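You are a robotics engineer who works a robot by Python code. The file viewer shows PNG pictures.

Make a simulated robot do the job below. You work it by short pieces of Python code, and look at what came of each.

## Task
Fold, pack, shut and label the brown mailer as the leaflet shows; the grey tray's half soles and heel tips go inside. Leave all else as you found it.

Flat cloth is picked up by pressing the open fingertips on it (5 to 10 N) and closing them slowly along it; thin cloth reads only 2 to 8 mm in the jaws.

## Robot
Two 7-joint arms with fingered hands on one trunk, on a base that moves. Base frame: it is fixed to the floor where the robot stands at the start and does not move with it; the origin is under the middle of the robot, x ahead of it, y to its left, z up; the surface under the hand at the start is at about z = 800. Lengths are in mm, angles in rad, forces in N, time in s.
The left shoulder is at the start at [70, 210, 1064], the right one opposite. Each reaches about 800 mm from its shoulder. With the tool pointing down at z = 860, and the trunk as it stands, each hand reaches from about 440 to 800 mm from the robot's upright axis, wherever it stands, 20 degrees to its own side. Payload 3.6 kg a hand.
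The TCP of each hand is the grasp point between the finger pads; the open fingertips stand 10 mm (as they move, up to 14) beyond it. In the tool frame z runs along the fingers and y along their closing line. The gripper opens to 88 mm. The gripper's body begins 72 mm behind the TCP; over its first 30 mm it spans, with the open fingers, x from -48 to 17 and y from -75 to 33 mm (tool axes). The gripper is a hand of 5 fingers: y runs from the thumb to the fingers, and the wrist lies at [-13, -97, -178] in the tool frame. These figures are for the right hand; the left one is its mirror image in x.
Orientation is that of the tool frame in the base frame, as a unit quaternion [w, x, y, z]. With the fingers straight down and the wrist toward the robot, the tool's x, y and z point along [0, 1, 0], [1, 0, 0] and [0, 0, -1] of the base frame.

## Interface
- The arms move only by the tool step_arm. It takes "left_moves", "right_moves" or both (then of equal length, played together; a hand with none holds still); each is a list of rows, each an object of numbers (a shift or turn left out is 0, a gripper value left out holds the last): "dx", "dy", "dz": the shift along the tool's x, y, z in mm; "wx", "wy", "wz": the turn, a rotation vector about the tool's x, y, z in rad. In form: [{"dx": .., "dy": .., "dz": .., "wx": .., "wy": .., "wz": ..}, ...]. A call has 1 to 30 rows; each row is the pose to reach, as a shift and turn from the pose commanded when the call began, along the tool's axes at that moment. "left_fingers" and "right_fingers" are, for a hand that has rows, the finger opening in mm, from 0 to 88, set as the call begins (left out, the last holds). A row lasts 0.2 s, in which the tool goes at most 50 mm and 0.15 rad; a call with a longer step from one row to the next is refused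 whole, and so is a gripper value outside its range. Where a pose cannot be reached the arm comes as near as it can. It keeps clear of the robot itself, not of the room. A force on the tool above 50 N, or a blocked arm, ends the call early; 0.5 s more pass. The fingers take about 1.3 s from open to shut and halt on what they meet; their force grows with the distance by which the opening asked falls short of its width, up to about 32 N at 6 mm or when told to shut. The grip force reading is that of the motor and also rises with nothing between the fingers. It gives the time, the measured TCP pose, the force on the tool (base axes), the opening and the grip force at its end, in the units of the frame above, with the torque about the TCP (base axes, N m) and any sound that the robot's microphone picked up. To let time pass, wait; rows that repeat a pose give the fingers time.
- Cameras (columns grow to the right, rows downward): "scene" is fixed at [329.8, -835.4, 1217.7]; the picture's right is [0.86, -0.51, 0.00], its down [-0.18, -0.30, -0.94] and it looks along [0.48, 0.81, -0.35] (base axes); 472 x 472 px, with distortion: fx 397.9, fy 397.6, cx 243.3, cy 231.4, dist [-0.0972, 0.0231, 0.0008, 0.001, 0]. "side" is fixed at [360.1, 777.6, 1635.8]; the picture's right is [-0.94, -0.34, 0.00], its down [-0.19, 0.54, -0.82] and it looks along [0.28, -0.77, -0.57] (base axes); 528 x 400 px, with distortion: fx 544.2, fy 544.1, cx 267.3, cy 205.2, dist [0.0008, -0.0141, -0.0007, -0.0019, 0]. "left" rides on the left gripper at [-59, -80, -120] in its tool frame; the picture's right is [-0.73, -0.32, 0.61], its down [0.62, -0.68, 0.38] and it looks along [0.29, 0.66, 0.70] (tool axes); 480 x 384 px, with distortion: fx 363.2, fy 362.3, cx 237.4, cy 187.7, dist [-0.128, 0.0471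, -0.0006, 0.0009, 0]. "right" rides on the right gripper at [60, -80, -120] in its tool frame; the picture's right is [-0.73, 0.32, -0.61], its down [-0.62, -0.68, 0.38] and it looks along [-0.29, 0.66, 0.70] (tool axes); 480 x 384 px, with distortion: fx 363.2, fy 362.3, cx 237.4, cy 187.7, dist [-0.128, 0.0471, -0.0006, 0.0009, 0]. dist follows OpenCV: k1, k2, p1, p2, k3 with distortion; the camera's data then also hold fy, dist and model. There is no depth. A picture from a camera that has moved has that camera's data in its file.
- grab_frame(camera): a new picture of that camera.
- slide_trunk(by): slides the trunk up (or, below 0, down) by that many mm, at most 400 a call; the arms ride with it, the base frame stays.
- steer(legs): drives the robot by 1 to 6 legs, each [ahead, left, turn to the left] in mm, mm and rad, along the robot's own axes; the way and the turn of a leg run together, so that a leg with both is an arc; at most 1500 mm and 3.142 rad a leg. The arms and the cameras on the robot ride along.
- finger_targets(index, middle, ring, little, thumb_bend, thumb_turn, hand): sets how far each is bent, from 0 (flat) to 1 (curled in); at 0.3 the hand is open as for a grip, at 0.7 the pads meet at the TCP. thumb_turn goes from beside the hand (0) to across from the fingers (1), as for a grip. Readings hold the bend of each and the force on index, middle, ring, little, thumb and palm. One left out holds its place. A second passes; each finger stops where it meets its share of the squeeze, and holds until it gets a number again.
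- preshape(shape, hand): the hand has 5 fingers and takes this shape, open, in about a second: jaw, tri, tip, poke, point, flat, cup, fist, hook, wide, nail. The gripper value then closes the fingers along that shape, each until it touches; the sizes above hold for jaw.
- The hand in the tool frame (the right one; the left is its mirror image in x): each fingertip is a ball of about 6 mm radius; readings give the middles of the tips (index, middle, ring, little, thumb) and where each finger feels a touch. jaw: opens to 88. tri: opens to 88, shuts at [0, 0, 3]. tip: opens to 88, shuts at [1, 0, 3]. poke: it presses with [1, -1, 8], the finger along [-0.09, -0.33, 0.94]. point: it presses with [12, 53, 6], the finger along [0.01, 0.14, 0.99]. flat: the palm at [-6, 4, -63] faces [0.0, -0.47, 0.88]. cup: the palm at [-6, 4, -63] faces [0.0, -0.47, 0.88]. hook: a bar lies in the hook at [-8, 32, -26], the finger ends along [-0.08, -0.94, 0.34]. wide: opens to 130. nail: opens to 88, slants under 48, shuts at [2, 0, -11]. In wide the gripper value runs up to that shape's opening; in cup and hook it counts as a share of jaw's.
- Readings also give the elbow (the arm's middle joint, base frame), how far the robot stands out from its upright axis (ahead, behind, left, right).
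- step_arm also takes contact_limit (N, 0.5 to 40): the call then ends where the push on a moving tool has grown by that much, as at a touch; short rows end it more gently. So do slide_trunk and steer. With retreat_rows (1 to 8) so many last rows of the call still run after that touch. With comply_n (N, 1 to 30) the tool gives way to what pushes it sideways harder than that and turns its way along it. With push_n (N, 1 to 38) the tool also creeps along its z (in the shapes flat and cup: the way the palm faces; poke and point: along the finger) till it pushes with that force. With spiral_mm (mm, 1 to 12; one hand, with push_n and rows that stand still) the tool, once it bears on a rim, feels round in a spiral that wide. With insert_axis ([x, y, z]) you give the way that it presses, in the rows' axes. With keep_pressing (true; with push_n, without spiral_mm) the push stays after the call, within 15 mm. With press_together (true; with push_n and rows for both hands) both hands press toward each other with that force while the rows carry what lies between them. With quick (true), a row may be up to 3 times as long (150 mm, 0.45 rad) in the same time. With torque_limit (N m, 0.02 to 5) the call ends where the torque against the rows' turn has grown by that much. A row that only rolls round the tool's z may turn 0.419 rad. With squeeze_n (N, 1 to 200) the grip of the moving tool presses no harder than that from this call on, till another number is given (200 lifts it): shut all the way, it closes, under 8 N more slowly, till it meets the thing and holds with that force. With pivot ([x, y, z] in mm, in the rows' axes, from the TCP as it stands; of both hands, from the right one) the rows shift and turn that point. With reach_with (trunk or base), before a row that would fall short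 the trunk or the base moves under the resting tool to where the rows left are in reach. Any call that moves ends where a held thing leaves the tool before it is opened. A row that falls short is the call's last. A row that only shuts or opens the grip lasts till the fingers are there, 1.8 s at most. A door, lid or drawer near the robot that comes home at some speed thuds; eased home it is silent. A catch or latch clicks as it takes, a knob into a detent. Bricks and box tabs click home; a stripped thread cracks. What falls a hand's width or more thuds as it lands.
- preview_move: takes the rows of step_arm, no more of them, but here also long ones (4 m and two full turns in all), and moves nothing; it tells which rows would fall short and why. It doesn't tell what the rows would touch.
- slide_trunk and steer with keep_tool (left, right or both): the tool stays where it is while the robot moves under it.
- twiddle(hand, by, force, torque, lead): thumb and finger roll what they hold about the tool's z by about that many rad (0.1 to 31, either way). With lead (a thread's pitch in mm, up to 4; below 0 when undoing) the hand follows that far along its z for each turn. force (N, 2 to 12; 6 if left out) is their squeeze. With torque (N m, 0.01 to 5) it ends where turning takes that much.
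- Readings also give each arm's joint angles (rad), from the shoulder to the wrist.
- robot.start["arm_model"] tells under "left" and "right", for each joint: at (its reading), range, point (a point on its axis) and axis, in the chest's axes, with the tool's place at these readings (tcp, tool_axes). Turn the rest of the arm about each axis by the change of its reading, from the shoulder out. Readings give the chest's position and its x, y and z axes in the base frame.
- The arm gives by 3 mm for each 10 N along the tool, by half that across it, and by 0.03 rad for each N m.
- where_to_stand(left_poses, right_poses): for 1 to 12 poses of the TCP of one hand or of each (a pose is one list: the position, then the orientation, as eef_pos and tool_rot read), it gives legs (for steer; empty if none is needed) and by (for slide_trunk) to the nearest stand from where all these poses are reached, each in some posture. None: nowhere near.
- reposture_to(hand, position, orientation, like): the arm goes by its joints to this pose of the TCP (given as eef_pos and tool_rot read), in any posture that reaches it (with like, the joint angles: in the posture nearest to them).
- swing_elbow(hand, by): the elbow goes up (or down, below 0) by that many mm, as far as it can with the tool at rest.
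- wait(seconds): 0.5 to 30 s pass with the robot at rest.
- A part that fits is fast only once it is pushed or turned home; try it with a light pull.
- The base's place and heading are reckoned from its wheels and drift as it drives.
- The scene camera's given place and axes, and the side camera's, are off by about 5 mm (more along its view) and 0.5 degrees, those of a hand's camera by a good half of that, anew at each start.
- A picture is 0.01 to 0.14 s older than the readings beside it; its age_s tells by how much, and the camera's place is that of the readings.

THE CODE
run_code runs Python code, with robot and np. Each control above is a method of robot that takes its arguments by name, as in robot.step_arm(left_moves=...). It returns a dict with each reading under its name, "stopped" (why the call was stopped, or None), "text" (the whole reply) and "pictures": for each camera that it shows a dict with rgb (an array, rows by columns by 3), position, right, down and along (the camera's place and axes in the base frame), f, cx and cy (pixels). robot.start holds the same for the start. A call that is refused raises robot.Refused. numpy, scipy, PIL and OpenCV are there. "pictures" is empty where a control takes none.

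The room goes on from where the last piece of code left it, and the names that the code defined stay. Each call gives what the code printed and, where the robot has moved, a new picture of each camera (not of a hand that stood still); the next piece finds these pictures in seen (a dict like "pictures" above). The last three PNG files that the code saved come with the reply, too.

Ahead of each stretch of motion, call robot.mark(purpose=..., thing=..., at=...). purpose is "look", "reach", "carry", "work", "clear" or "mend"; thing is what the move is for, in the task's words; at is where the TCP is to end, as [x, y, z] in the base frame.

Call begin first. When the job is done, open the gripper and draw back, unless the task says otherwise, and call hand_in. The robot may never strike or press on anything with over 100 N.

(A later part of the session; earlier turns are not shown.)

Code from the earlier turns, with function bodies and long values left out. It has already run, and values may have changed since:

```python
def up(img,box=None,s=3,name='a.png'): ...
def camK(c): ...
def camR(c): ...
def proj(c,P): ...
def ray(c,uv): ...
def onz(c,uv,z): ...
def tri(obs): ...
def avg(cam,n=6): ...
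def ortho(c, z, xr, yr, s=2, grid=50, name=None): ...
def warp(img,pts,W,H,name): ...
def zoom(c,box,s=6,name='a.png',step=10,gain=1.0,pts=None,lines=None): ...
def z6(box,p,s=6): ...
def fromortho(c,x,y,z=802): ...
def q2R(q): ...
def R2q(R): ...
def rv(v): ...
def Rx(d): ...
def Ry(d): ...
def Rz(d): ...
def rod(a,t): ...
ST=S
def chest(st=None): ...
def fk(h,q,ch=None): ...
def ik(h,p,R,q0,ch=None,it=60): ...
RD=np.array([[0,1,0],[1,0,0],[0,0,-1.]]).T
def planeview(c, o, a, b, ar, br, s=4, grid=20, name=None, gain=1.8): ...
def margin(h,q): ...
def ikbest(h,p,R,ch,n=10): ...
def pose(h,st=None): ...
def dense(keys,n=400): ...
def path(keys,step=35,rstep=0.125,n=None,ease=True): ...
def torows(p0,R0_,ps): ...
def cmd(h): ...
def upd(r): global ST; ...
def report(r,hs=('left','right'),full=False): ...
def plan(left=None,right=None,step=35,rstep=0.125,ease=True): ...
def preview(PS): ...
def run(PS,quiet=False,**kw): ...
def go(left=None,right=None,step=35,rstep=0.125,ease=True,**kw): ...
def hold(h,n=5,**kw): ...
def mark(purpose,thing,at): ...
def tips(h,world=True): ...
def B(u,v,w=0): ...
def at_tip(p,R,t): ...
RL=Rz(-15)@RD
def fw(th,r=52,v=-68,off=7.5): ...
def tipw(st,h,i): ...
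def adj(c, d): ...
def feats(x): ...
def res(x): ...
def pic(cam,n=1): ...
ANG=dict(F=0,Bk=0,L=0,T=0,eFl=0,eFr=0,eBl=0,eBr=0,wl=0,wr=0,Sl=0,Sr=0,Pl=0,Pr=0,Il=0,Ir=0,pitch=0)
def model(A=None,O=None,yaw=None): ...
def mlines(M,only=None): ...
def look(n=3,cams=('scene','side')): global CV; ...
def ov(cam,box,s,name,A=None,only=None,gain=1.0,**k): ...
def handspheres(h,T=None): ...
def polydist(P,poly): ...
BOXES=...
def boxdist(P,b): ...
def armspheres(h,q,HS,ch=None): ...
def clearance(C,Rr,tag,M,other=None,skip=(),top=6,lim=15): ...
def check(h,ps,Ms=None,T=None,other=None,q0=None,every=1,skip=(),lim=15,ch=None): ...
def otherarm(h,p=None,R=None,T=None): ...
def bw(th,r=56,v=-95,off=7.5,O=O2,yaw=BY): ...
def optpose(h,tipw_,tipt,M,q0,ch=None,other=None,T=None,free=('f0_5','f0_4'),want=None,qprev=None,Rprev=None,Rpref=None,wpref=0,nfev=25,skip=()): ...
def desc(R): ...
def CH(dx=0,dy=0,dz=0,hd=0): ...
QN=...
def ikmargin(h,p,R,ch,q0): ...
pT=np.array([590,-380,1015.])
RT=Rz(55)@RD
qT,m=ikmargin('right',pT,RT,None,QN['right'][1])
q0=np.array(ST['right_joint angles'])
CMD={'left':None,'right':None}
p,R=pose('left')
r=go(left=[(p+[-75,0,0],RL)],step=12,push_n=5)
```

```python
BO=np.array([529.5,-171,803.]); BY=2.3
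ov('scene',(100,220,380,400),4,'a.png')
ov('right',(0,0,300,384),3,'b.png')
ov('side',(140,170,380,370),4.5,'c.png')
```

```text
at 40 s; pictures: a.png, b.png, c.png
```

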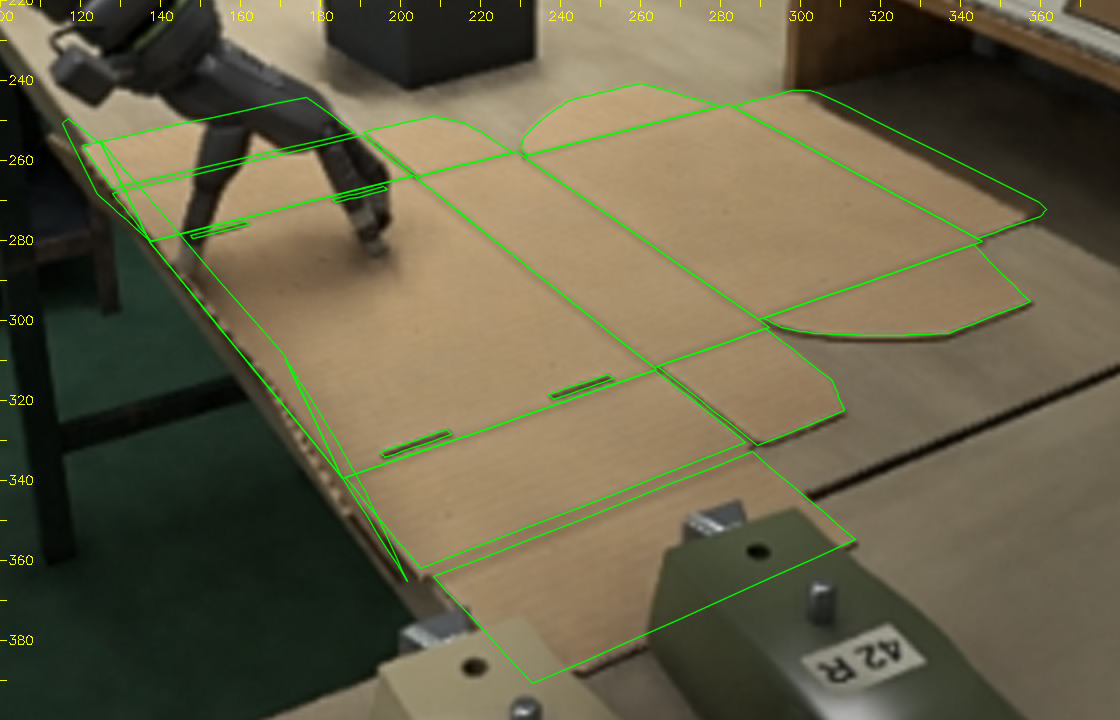

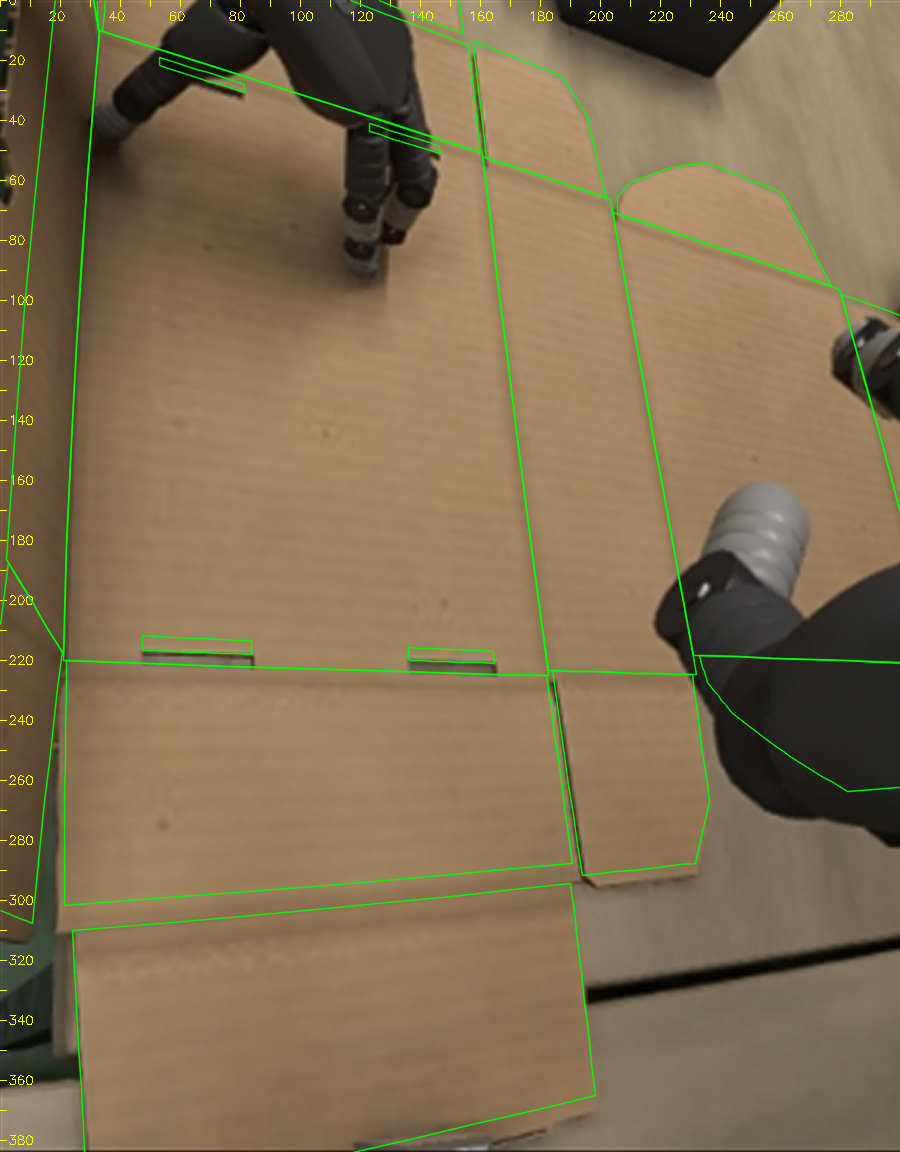

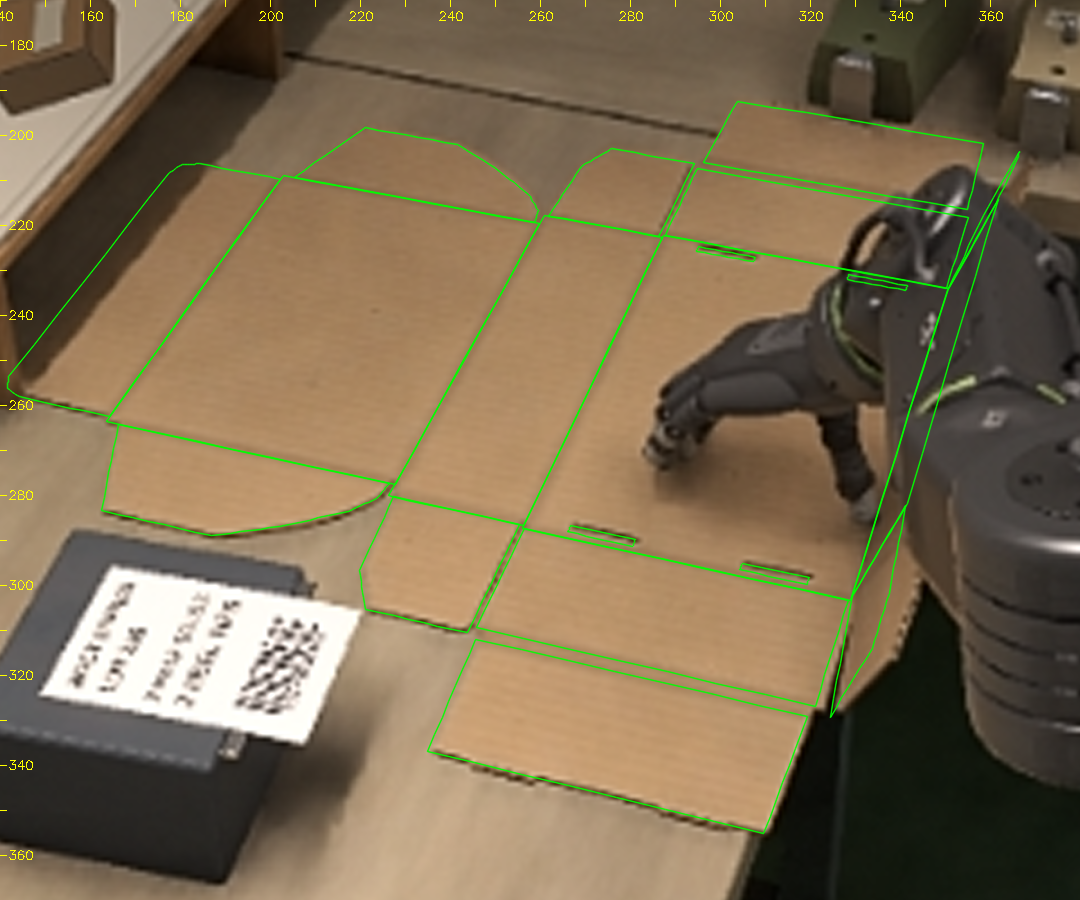

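```python
BO=np.array([529,-173,803.]); ANG['F']=55
TI=np.array(ST['right_fingertips'][0]); print(TI)
def RH(yaw,pitch=0,roll=0): return Rz(yaw)@Ry(pitch)@Rx(roll)@RD
Rp=RH(55,10)
k=[at_tip(B(172,-214,90),Rp,TI),at_tip(B(175,-214,12),Rp,TI)]
PS=plan(right=k,step=35); preview(PS)
oth=otherarm('left')
q=check('right',PS['right']+[at_tip(B(175,-214,3.5),Rp,TI),at_tip(B(120,-150,3.5),Rp,TI)],other=oth)
```

```text
[  8.5  80.1 -19. ]
9 rows; every row is in reach
right fingertips at the last pose, as now bent (base frame): [[712.0, -380.0, 814.0], [680.0, -455.0, 858.0], [690.0, -463.0, 863.0], [699.0, -468.0, 866.0], [677.0, -419.0, 828.0]]
0 [ 600. -390. 1008.] ik 0/0 m0.27 j6 []
1 [ 619. -407.  990.] ik 0/0 m0.25 j6 []
2 [ 636. -424.  970.] ik 0/0 m0.23 j6 []
3 [ 652. -438.  947.] ik 0/0 m0.22 j6 []
4 [ 663. -448.  919.] ik 0/0 m0.21 j6 []
5 [ 669. -452.  889.] ik 0/0 m0.21 j6 []
6 [ 671. -452.  857.] ik 0/0 m0.25 j6 []
7 [ 672. -452.  826.] ik 0/0 m0.28 j6 [(-0.9, 'lasts', 'f4_3')]
8 [ 672. -452.  810.] ik 0/0 m0.28 j6 [(-6.3, 'lasts', 'f4_1'), (8.0, 'table', 'f0_5'), (11.8, 'eBr', 'f0_5'), (12.1, 'Ir', 'f0_5')]
9 [ 672. -452.  802.] ik 0/0 m0.29 j6 [(-9.8, 'lasts', 'f4_1'), (-0.5, 'table', 'f0_5'), (7.9, 'eBr', 'f0_5'), (8.3, 'Ir', 'f0_5'), (13.2, 'table2', 'f4_5')]
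10 [ 615. -390.  802.] ik 0/0 m0.54 j6 [(-3.5, 'Sr', 'f0_5'), (-0.5, 'table', 'f0_5')]
at 40 s; pictures: scene, side
```

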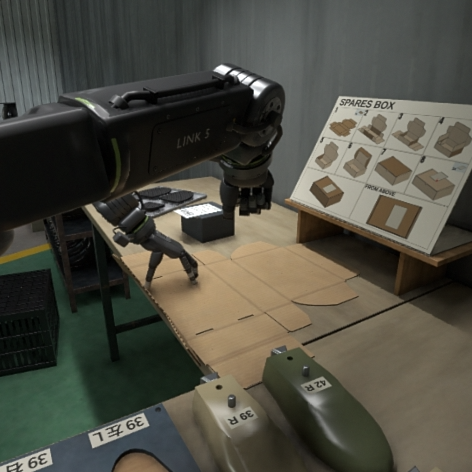

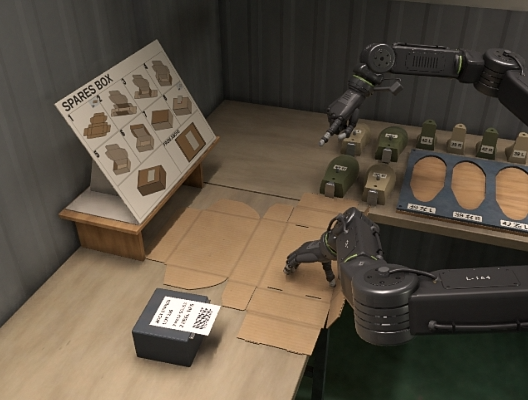

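```python
for yw,pt in ((35,15),(40,20),(30,10)):
    Rp=RH(yw,pt); print(yw,pt)
    q=check('right',[at_tip(B(175,-214,60),Rp,TI),at_tip(B(175,-214,3.5),Rp,TI),at_tip(B(120,-150,3.5),Rp,TI)],other=oth,lim=30,skip=('Sr','Ir','eBr','table','Bk','base'))
```

```text
35 15
0 [ 650. -434.  865.] ik 0/0 m0.40 j6 []
1 [ 650. -434.  809.] ik 0/0 m0.50 j6 [(1.0, 'lasts', 'f2_5'), (17.7, 'table2', 'f4_5')]
2 [ 592. -372.  809.] ik 0/0 m0.60 j6 []
40 20
0 [ 655. -439.  873.] ik 0/0 m0.27 j6 []
1 [ 655. -439.  816.] ik 0/0 m0.36 j6 [(4.6, 'lasts', 'f4_1'), (17.9, 'table2', 'f0_5')]
2 [ 598. -377.  816.] ik 0/0 m0.48 j6 []
30 10
0 [ 646. -428.  858.] ik 0/0 m0.54 j6 [(24.7, 'lasts', 'f2_3')]
1 [ 646. -428.  802.] ik 0/0 m0.64 j6 [(-4.9, 'lasts', 'f2_5'), (13.3, 'table2', 'f4_5')]
2 [ 588. -367.  802.] ik 0/0 m0.57 j3 []
at 40 s; pictures: none, as the robot has not moved
```

```python
Rp=RH(35,20)
mark('reach','mailer blank',at_tip(B(175,-214,3.5),Rp,TI)[0])
r=go(right=[at_tip(B(170,-214,90),Rp,TI),at_tip(B(175,-214,13),Rp,TI)],step=35)
r=go(right=[at_tip(B(175,-214,-1),Rp,TI)],step=3,ease=False,contact_limit=2)
print(tips('right')[0],r.get('right_touch'))
look(2,('scene','right'))
ov('right',(100,30,400,300),3,'b.png')
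ov('scene',(200,250,400,400),5,'a.png')
```

```text
t 42.1 stopped None [] {'left_touch': [None, [8.2, 54.2, 9.2], None, None, [-6.3, -57.5, 4.9]], "right joints allow a turn about the tool's z of": [1.745, -0.349]}
  right [650.2, -434.9, 823.9] F [0.5, -0.1, -0.4] w 39.6 ff [0.0, 0.0, 0.0, 0.0, 0.1, 0.0]  err [-0.1 -1.2 -1.6] 0.2deg q [1.52, 0.72, -1.84, 0.94, 1.86, -1.03, -0.46]
t 43.9 stopped stopped in row 5 (right hand): the force on the tool changed by as much as was asked; the commanded pose now lies on the row's line, as far along as the tool got [] {'left_touch': [None, [7.4, 50.3, 10.4], None, None, None], "right joints allow a turn about the tool's z of": [1.745, -0.349], 'stopped in row 5 (right hand)': "the force on the tool changed by as much as was asked; the commanded pose now lies on the row's line, as far along as the tool got"}
  right [651.9, -433.3, 811.8] F [-0.3, 0.5, -0.5] w 45.6 ff [0.0, 0.1, 0.1, 0.0, 0.1, 0.0]  q [1.49, 0.7, -1.83, 0.92, 1.85, -1.01, -0.47]
[ 719.8 -372.3  808.5] None
at 44 s; pictures: scene, right, side, b.png, a.png
```

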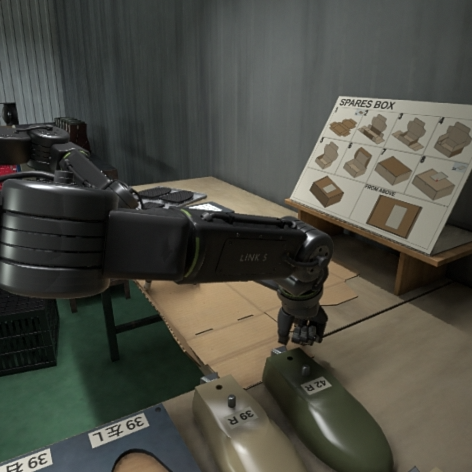

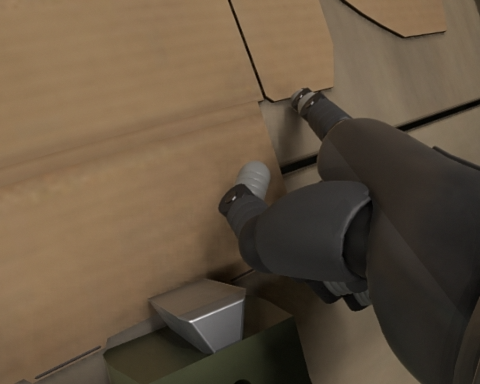

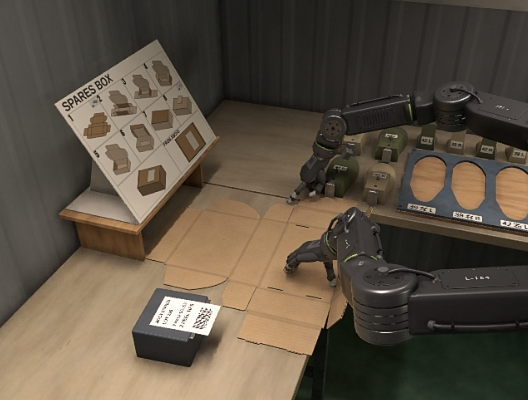

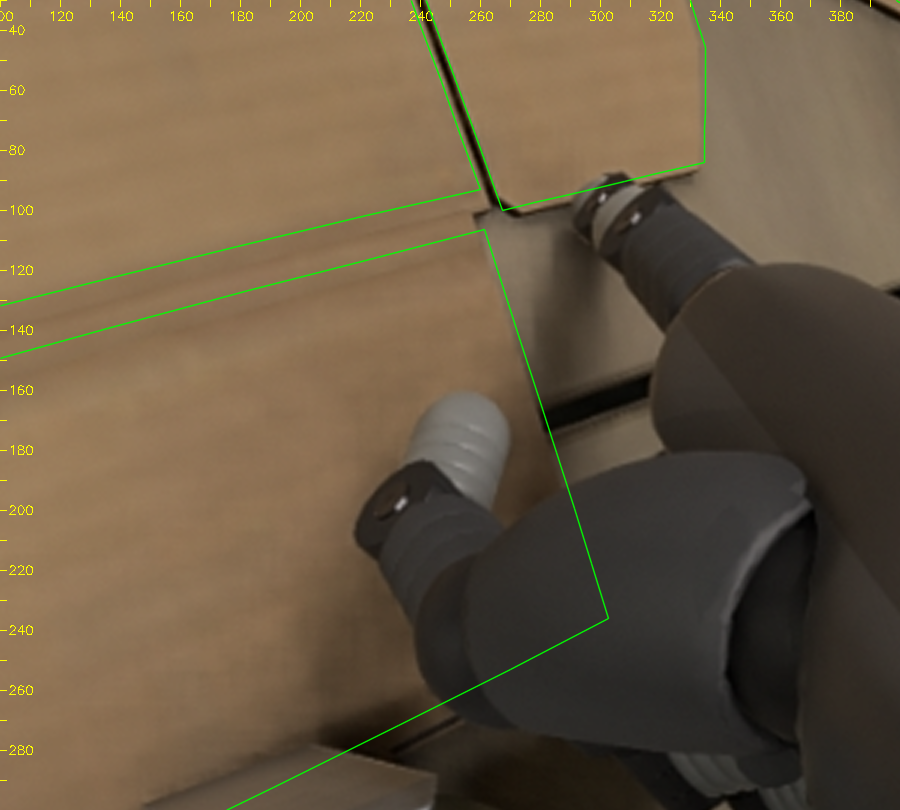

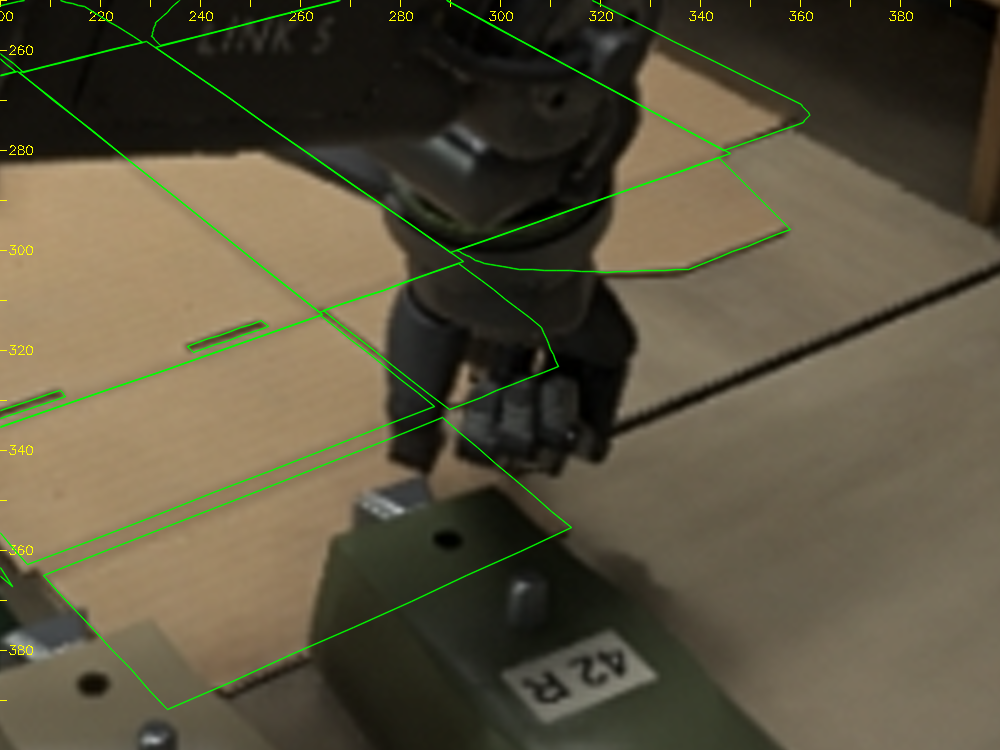

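```python
print(ST['right_fingertips'],ST['right_bend'],ST['right_finger forces']); print(ST['left_fingertips'],ST['left_bend'],ST['left_ft_force'],ST['left_finger forces']); print(tips('left'),pose('left')[0],desc(pose('right')[1]))
zoom(CV['right'],(240,60,360,160),8,'b.png',pts=tips('right'),gain=1.4)
```

```text
[[11.1, 86.3, -27.7], [-8.2, -6.6, -48.4], [-21.3, -7.8, -52.5], [-31.0, -8.4, -55.7], [14.9, 25.9, -23.3]] [0.0, 1.0, 1.0, 1.0, 0.98, 0.87] [0.0, 0.1, 0.1, 0.0, 0.1, 0.0]
[[-5.9, 48.6, 1.8], [10.2, 48.2, 4.4], [23.5, 50.5, 0.3], [35.8, 48.3, -16.3], [0.3, -49.7, 0.8]] [0.3, 0.32, 0.29, 0.31, 0.33, 0.97] [0.7, -0.3, 1.7] [0.0, 1.9, 0.0, 0.0, 0.0, 0.1]
[[ 624.4 -130.9  812.3]
 [ 628.3 -115.3  809.7]
 [ 634.  -103.   813.8]
 [ 635.1  -90.6  830.3]
 [ 531.2  -99.   813.1]] [ 579.1 -112.4  814. ] yaw 35 pitch 20 roll 0
at 44 s; pictures: b.png
```

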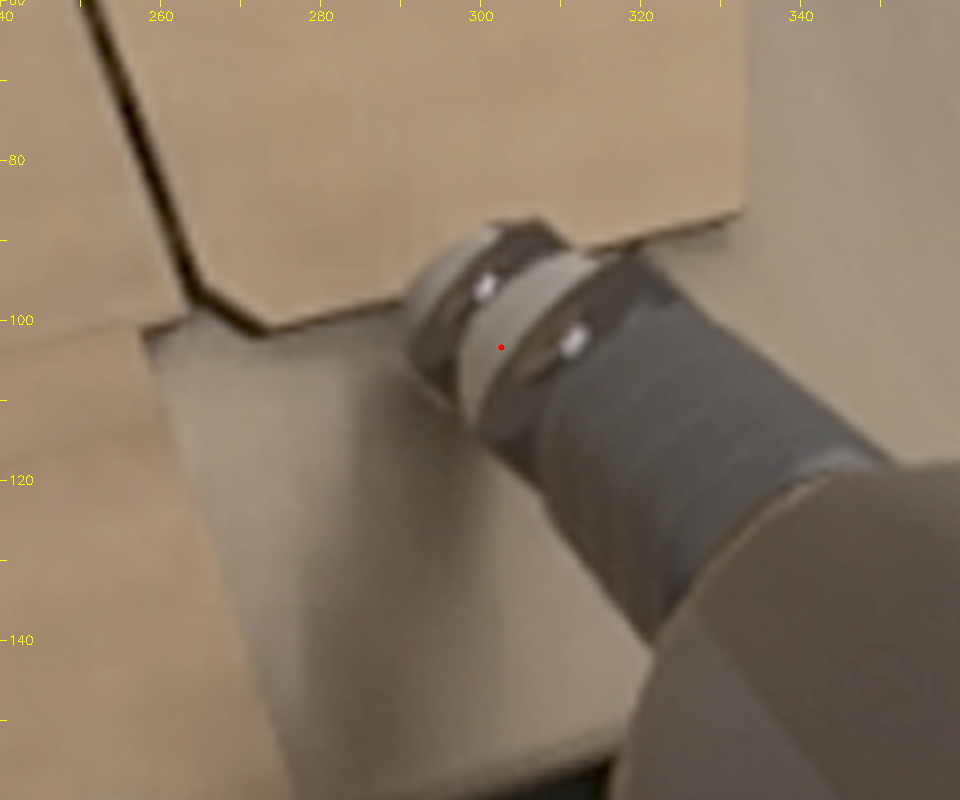

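```python
pr,Rr_=pose('right'); pl,Rl_=pose('left'); pr=pr+[0,0,-1.3]
dr=[(-8,-.5),(-15,0),(-25,0),(-36,1),(-44,6),(-50,15),(-55,26),(-60,38),(-63,49),(-65,57)]
dl=[(-1,0),(-2.5,0),(-12.5,0),(-23.5,1),(-31.5,6),(-37.5,15),(-42.5,26),(-47.5,38),(-50.5,49),(-52.5,57)]
mark('carry','mailer blank',pl+[-52,57,0])
r=run({'left':[(pl+[a,b,0],RL) for a,b in dl],'right':[(pr+[a,b,0],Rp) for a,b in dr]})
print(tips('right')[0],tips('left'))
look(2,('scene','side','right','left'))
BO=np.array([479,-116,803.])
ov('right',(0,0,480,384),2,'b.png')
ov('side',(140,170,400,400),4.5,'c.png')
ov('scene',(60,220,380,400),3.5,'a.png')
```

```text
t 47.5 stopped None [] {'right_touch': [[12.7, 84.0, -18.5], None, None, None, None], "left joints allow a turn about the tool's z of": [0.698, -1.92], "right joints allow a turn about the tool's z of": [1.745, -0.873]}
  left [526.5, -55.4, 813.2] F [-0.1, -0.1, -1.0] w 87.7 ff [0.0, 0.1, 0.0, 0.1, 0.0, 0.1]  err [-0.1  0.  -0.8] 0.4deg q [1.43, 0.58, -1.84, 1.96, 0.66, -1.11, 1.41]
  right [585.2, -375.4, 811.1] F [-0.5, 0.7, 0.0] w 41.7 ff [0.3, 0.0, 0.1, 0.1, 0.0, 0.0]  err [-1.7  0.9  0.6] 0.2deg q [1.57, 0.87, -1.92, 1.44, 1.63, -0.92, -0.05]
[ 647.5 -316.7  805.1] [[571.8 -73.9 811.2]
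 [577.  -60.7 808.8]
 [581.4 -46.  812.7]
 [582.6 -33.6 829.3]
 [478.6 -42.  812.6]]
at 47 s; pictures: scene, right, left, side, b.png, c.png, a.png
```

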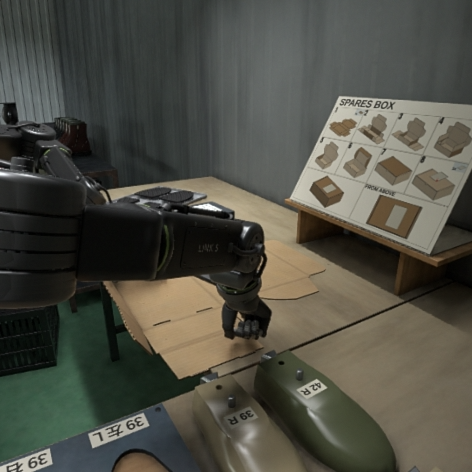

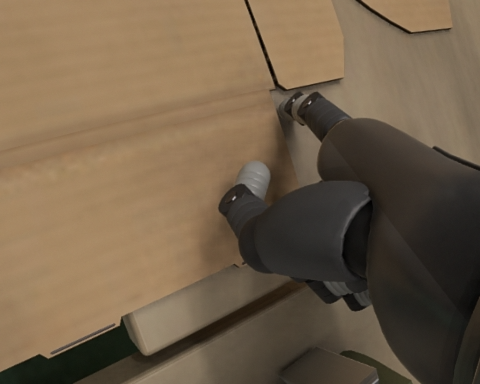

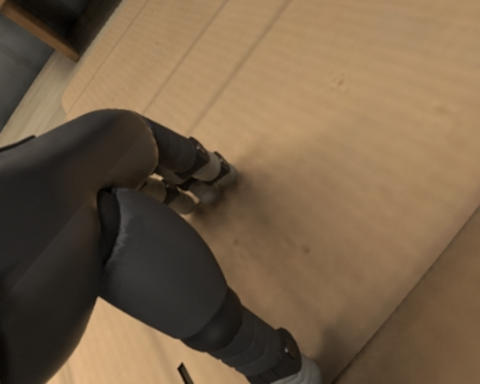

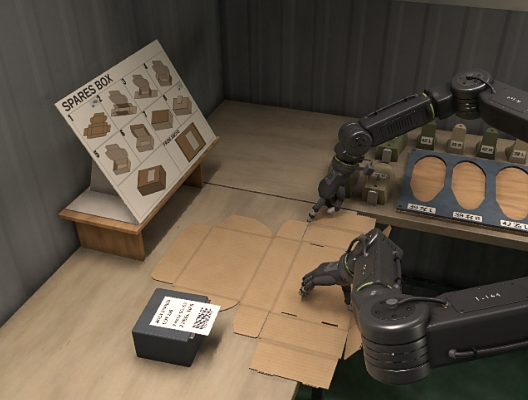

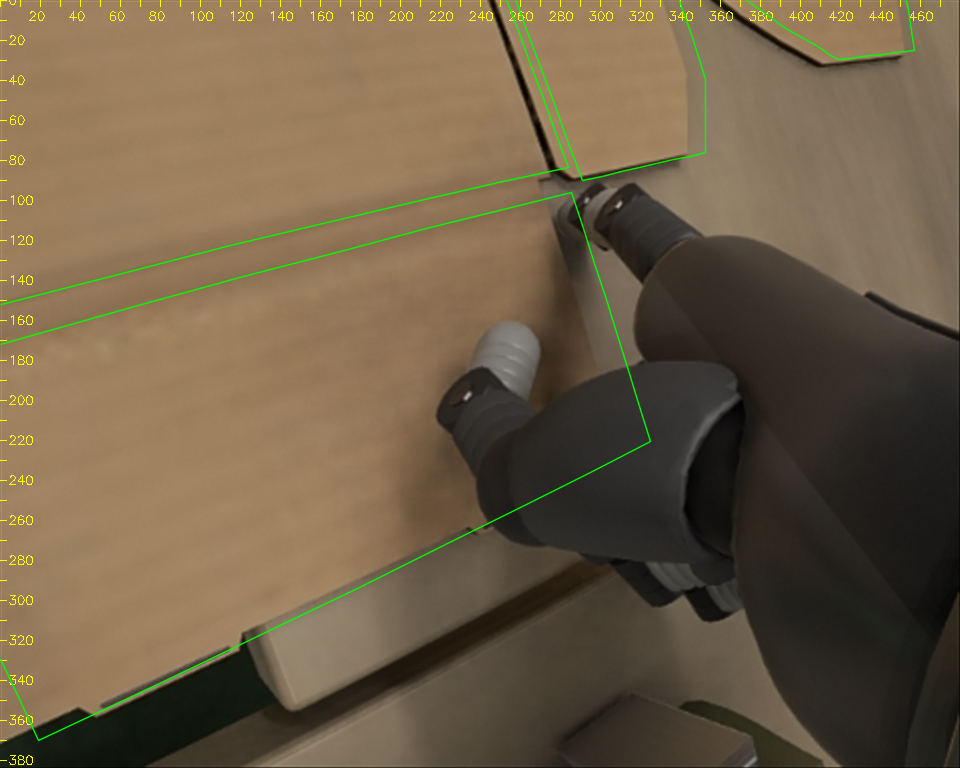

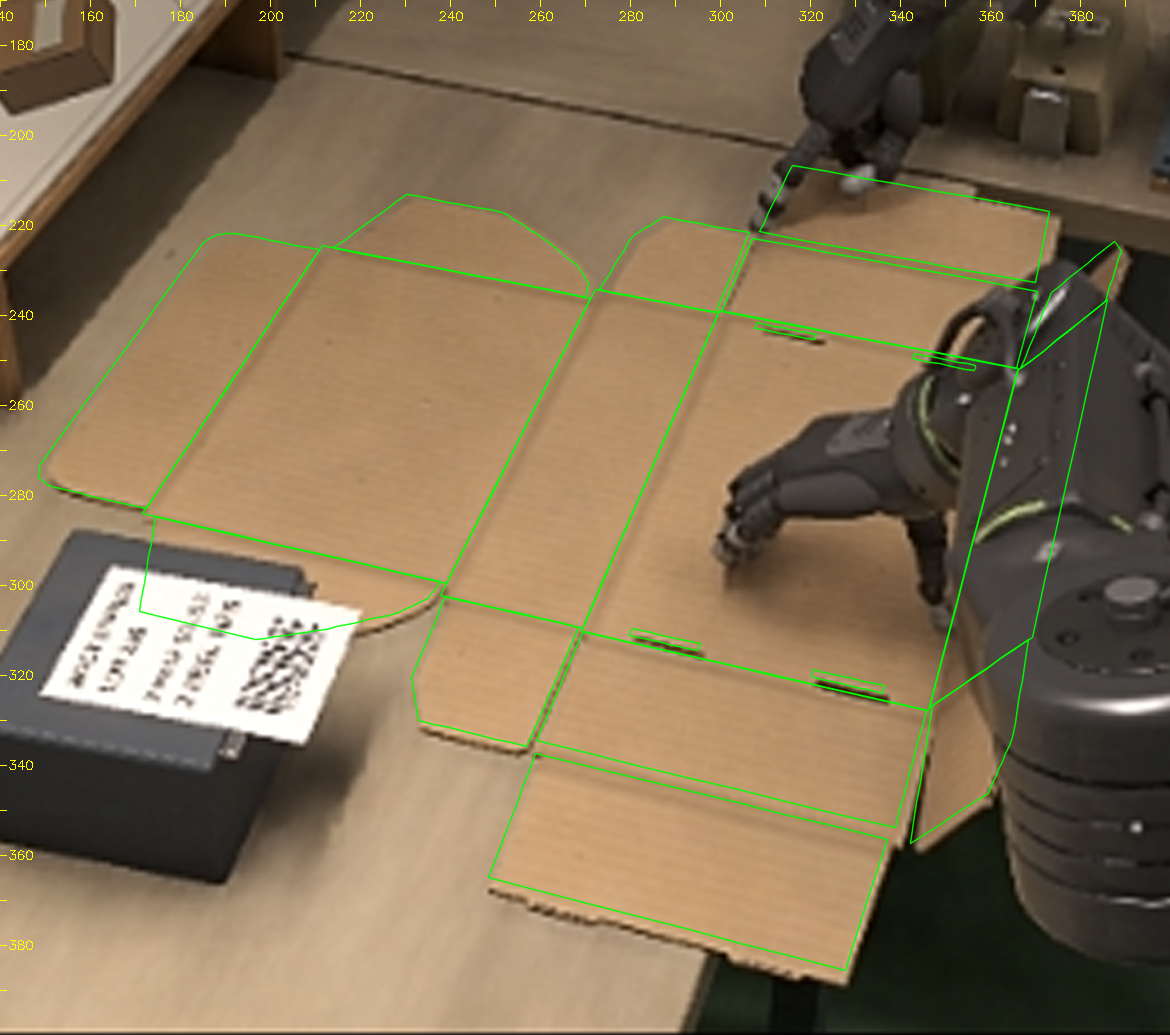

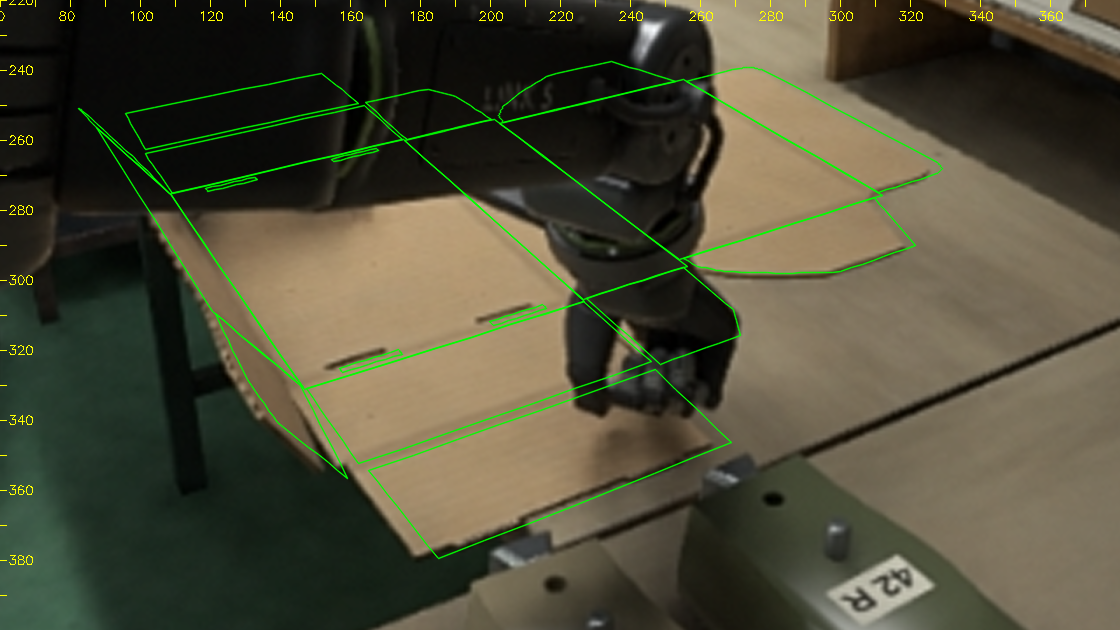

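```python
BO=np.array([474,-113,803.]); BY=1.5; ANG['F']=52
BOXES['table']=((533,-398,770),(1130,830,800)); BOXES['table2']=((-300,-1100,760),(1130,-403,800)); BOXES['lasts']=((475,-800,800),(655,-447,852)); BOXES['pins']=((500,-510,800),(630,-485,870))
TI=np.array([9,81,-20.])
EP=np.array([534,-113,800.]); EAX=Rz(1.2)@np.array([0,-1,0.])
def Rsee(a): return rv(EAX*np.radians(a))
def seeO(a): return EP+Rsee(a)@(BO-EP)
def seeM(a,**A): return model(dict(pitch=a,**A),O=seeO(a))
pl0=np.array([532.5,-55.5,810.8]); Rl0=Rsee(1.8)@RL
print(pl0+np.array(ST['left_fingertips'])@Rl0.T)
def seeL(a): return (EP+Rsee(a)@(pl0-EP),Rsee(a)@Rl0)
check('left',[seeL(a) for a in (0,10,20,27)],[seeM(a,Bk=-15,L=-5) for a in (0,10,20,27)])
Rs=RH(65,0)
PSr=plan(right=[at_tip((662,-335,840),RH(42,16),TI),at_tip((735,-345,885),Rs,TI)],step=25)
check('right',PSr['right'][-2:],seeM(27,Bk=-15,L=-5),other=otherarm('left',*seeL(27)),lim=30)
preview(PSr); preview({'left':[seeL(a) for a in (0,7,14,21,27)]})
```

```text
[[578.  -73.8 810.4]
 [583.1 -60.5 808.2]
 [587.3 -45.9 812.2]
 [587.9 -33.4 828.9]
 [484.6 -42.3 808.5]]
0 [532. -56. 811.] ik 0/0 m0.31 j6 [(-1.7, 'base', 'f1_5'), (2.3, 'table', 'f1_5'), (6.5, 'F', 'f4_5')]
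1 [531. -56. 811.] ik 0/0 m0.22 j6 [(-1.8, 'base', 'f1_5'), (6.6, 'F', 'f4_5'), (10.9, 'table', 'f1_5')]
2 [529. -56. 810.] ik 0/0 m0.13 j6 [(-1.8, 'base', 'f1_5'), (6.6, 'F', 'f4_5')]
3 [528. -56. 809.] ik 0/0 m0.06 j6 [(-1.9, 'base', 'f1_5'), (6.5, 'F', 'f4_5')]
0 [ 698. -422.  865.] ik 7/0 m0.12 j6 []
1 [ 709. -422.  865.] ik 24/1 m0.18 j6 []
8 rows; right hand would fall short: row 7, 8 (row 7: the arm is stretched; short by 5.0 mm and 0.017 rad; no clear posture reaches the last pose from here; it does with the base 100.0 mm ahead and 0.0 to the left; it does with the tool turned by [-0.227, -0.471, 0.0] rad about the base axes; with reach_with the robot looks for a place from which the rows are in reach)
right fingertips at the last pose, as now bent (base frame): [[731.0, -343.0, 889.0], [712.0, -431.0, 914.0], [723.0, -438.0, 919.0], [732.0, -443.0, 922.0], [705.0, -392.0, 889.0]]
5 rows; every row is in reach
left fingertips at the last pose, as now bent (base frame): [[570.0, -72.0, 828.0], [575.0, -59.0, 829.0], [577.0, -46.0, 835.0], [569.0, -33.0, 849.0], [486.0, -42.0, 784.0]]
at 47 s; pictures: scene, side
```

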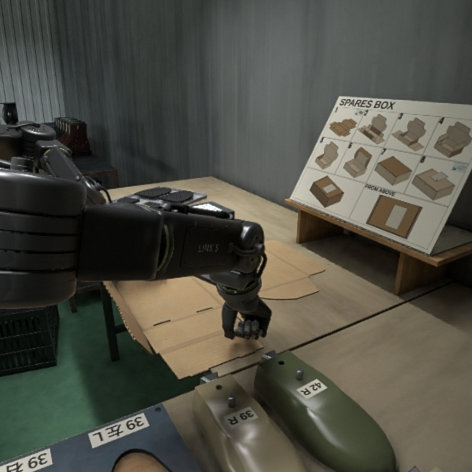

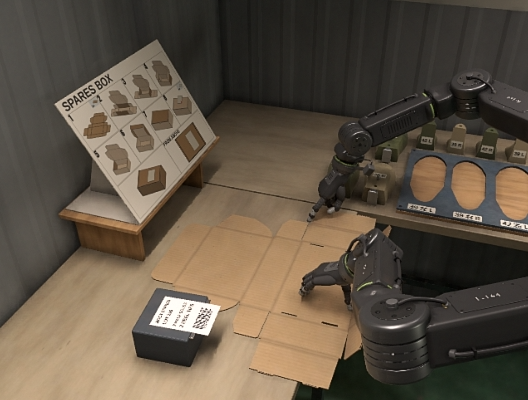

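```python
def lidpt(M,r,v,off):
    # point at distance r from the back crease along wall/lid, off below the outer face
    if r<=70.5: P=M['Bk']; f=r
    else: P=M['L']; f=r-70.5
    o=(P[0]+P[3])/2; d=P[1]-P[0]; d/=np.linalg.norm(d); V=P[0]-P[3]; V/=np.linalg.norm(V); n=np.cross(d,V)
    return o+f*d+v*V-(off+1.5)*n
def scoop_plan(seq,q,Rp):
    out=[]
    for a,Bk,L,r_,v,off in seq:
        M=seeM(a,Bk=Bk,L=L); tp=lidpt(M,r_,v,off)
        q,P,Rm,c,cl=optpose('right',tp,TI,M,q,None,otherarm('left',*seeL(a)),Rprev=Rp,qprev=q,want=dict(wr=.4,eBr=.6),nfev=20)
        Rp=Rm; out.append((tp,Rm)); print((a,Bk,r_,v),tp,desc(Rm),'c%.0f'%c,'m%.2f'%margin('right',q).min(),'q4 %.2f'%q[3],cl)
    return out
seq=[(25,-13,-3,100,-190,25),(25,-13,-3,92,-128,25),(25,-8,0,92,-128,8),(12,15,0,90,-128,8),(0,40,0,86,-124,8),(0,60,0,76,-112,8),(0,80,0,62,-102,7),(0,100,0,57,-98,7),(0,120,0,57,-95,7),(0,142,0,57,-95,7)]
SP=scoop_plan(seq,np.array(ST['right_joint angles']),RH(60,0))
```

```text
(25, -13, 100, -190) [ 733.7 -296.3  839.6] yaw 42 pitch 3 roll -15 c12 m0.77 q4 1.27 []
(25, -13, 92, -128) [ 724.1 -234.5  838.3] yaw 64 pitch -4 roll -14 c22 m0.67 q4 1.01 [(-0.1, 'eBr', 'f4_2'), (0.1, 'wr', 'f0_3')]
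(25, -8, 92, -128) [ 720.6 -234.6  864.3] yaw 75 pitch -8 roll -16 c6 m0.49 q4 0.80 [(-4.8, 'wr', 'f0_4'), (3.0, 'eBr', 'f4_5')]
(12, 15, 90, -128) [ 722.4 -234.5  856.9] yaw 80 pitch -5 roll -18 c2 m0.41 q4 0.62 [(-4.1, 'wr', 'f0_4'), (3.0, 'eBr', 'f4_5')]
(0, 40, 86, -124) [ 712.7 -230.8  851. ] yaw 83 pitch -1 roll -18 c2 m0.39 q4 0.68 [(-3.8, 'wr', 'f0_4'), (2.3, 'L', 'f0_5'), (3.3, 'eBr', 'f4_5')]
(0, 60, 76, -112) [ 686.6 -219.5  864.1] yaw 92 pitch -15 roll -27 c17 m0.38 q4 0.73 [(-6.8, 'wr', 'f0_4'), (-2.6, 'L', 'f0_5'), (-0.8, 'Bk', 'f0_5'), (2.4, 'eBr', 'f4_4')]
(0, 80, 62, -102) [ 659.2 -210.2  862.6] yaw 97 pitch -10 roll -16 c44 m0.23 q4 0.56 [(-4.4, 'wr', 'f0_2'), (-2.9, 'L', 'f0_4'), (-2.7, 'Bk', 'f0_4'), (3.4, 'eBr', 'f0_4')]
(0, 100, 57, -98) [ 638.5 -206.7  860.6] yaw 101 pitch -6 roll -14 c1 m0.25 q4 0.70 [(-2.0, 'Bk', 'f0_5'), (0.1, 'L', 'f0_4'), (2.4, 'wr', 'f0_3'), (3.7, 'eBr', 'f4_5')]
(0, 120, 57, -95) [ 618.8 -204.2  856.6] yaw 103 pitch -6 roll -13 c0 m0.29 q4 0.84 [(-0.9, 'Bk', 'f0_5'), (3.8, 'eBr', 'f4_5')]
(0, 142, 57, -95) [ 600.3 -204.7  844.8] yaw 105 pitch -4 roll -13 c0 m0.32 q4 0.95 [(0.8, 'Bk', 'f0_5'), (3.7, 'eBr', 'f4_5')]
at 47 s; pictures: none, as the robot has not moved
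```

```python
Rs=RH(40,6,-10)
PSr=plan(right=[at_tip((668,-330,826),RH(36,16,-3),TI),at_tip((730,-322,852),Rs,TI)],step=25)
check('right',PSr['right'][-1:],seeM(25,Bk=-15,L=-5),other=otherarm('left',*seeL(25)),lim=30)
n=len(PSr['right']); PSr['left']=path([cmd('left'),(pl0+[0,0,0.7],Rl0)],n=n)
mark('reach','mailer back wall',PSr['right'][-1][0])
r=run(PSr)
mark('work','mailer base, rocked to lift the lid',seeL(25)[0])
CMD['left']=(pl0,Rl0)
r=run({'left':[seeL(a) for a in (0,0,1.5,4,7,10,13,16,19,22,24,25)]},push_n=5)
print(r['left_fingertips'],tips('left'))
look(2,('scene','side','right','left'))
def ovM(cam,box,s,name,M,only=None,gain=1.0,pts=None): zoom(CV[cam],box,s,name,lines=mlines(M,only),gain=gain,pts=pts)
M=seeM(25,Bk=-13,L=-3)
ovM('right',(0,0,480,384),2,'b.png',M); ovM('side',(140,170,400,400),4.5,'c.png',M); ovM('scene',(60,200,380,400),3.5,'a.png',M)
```

```text
0 [ 675. -384.  842.] ik 0/0 m0.68 j6 []
t 49.9 stopped None [] {'left_touch': [None, [6.0, 52.5, 10.1], None, None, [0.6, -49.8, 6.4]], "left joints allow a turn about the tool's z of": [0.698, -2.094], "right joints allow a turn about the tool's z of": [2.094, -0.698]}
  right [675.0, -385.0, 841.2] F [0.2, -0.4, 0.1] w 40.2 ff [0.0, 0.0, 0.1, 0.0, 0.1, 0.0]  err [ 0.2 -0.6 -1.2] 0.4deg q [1.52, 0.8, -1.8, 1.24, 1.62, -0.74, -0.33]
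  left [533.1, -54.4, 811.4] F [0.6, 0.2, 0.2] w 82.0 ff [0.0, 0.8, 0.0, 0.0, 0.5, 0.0]  err [ 0.6  1.1 -0.1] 0.3deg q [1.42, 0.57, -1.84, 1.95, 0.61, -1.12, 1.43]
t 52.9 stopped None [] {'left_touch': [None, [6.2, 52.8, 10.2], None, None, [-1.9, -53.4, 7.0]], "left joints allow a turn about the tool's z of": [1.396, 0.0]}
  left [526.9, -55.3, 809.5] F [-1.7, -0.4, 5.6] w 79.0 ff [0.1, 2.0, 0.1, 0.0, 3.7, 0.0]  q [1.25, 0.58, -1.91, 2.08, -0.08, -1.34, 1.65]
[[-5.9, 48.6, 1.8], [8.9, 50.1, 2.9], [23.5, 50.5, 0.3], [35.8, 48.3, -16.3], [-0.4, -47.4, 0.5]] [[568.5 -73.5 827.9]
 [573.6 -59.6 829.4]
 [576.1 -45.6 833.7]
 [569.6 -33.3 849.1]
 [485.9 -43.5 788.8]]
at 54 s; pictures: scene, right, left, side, b.png, c.png, a.png
```

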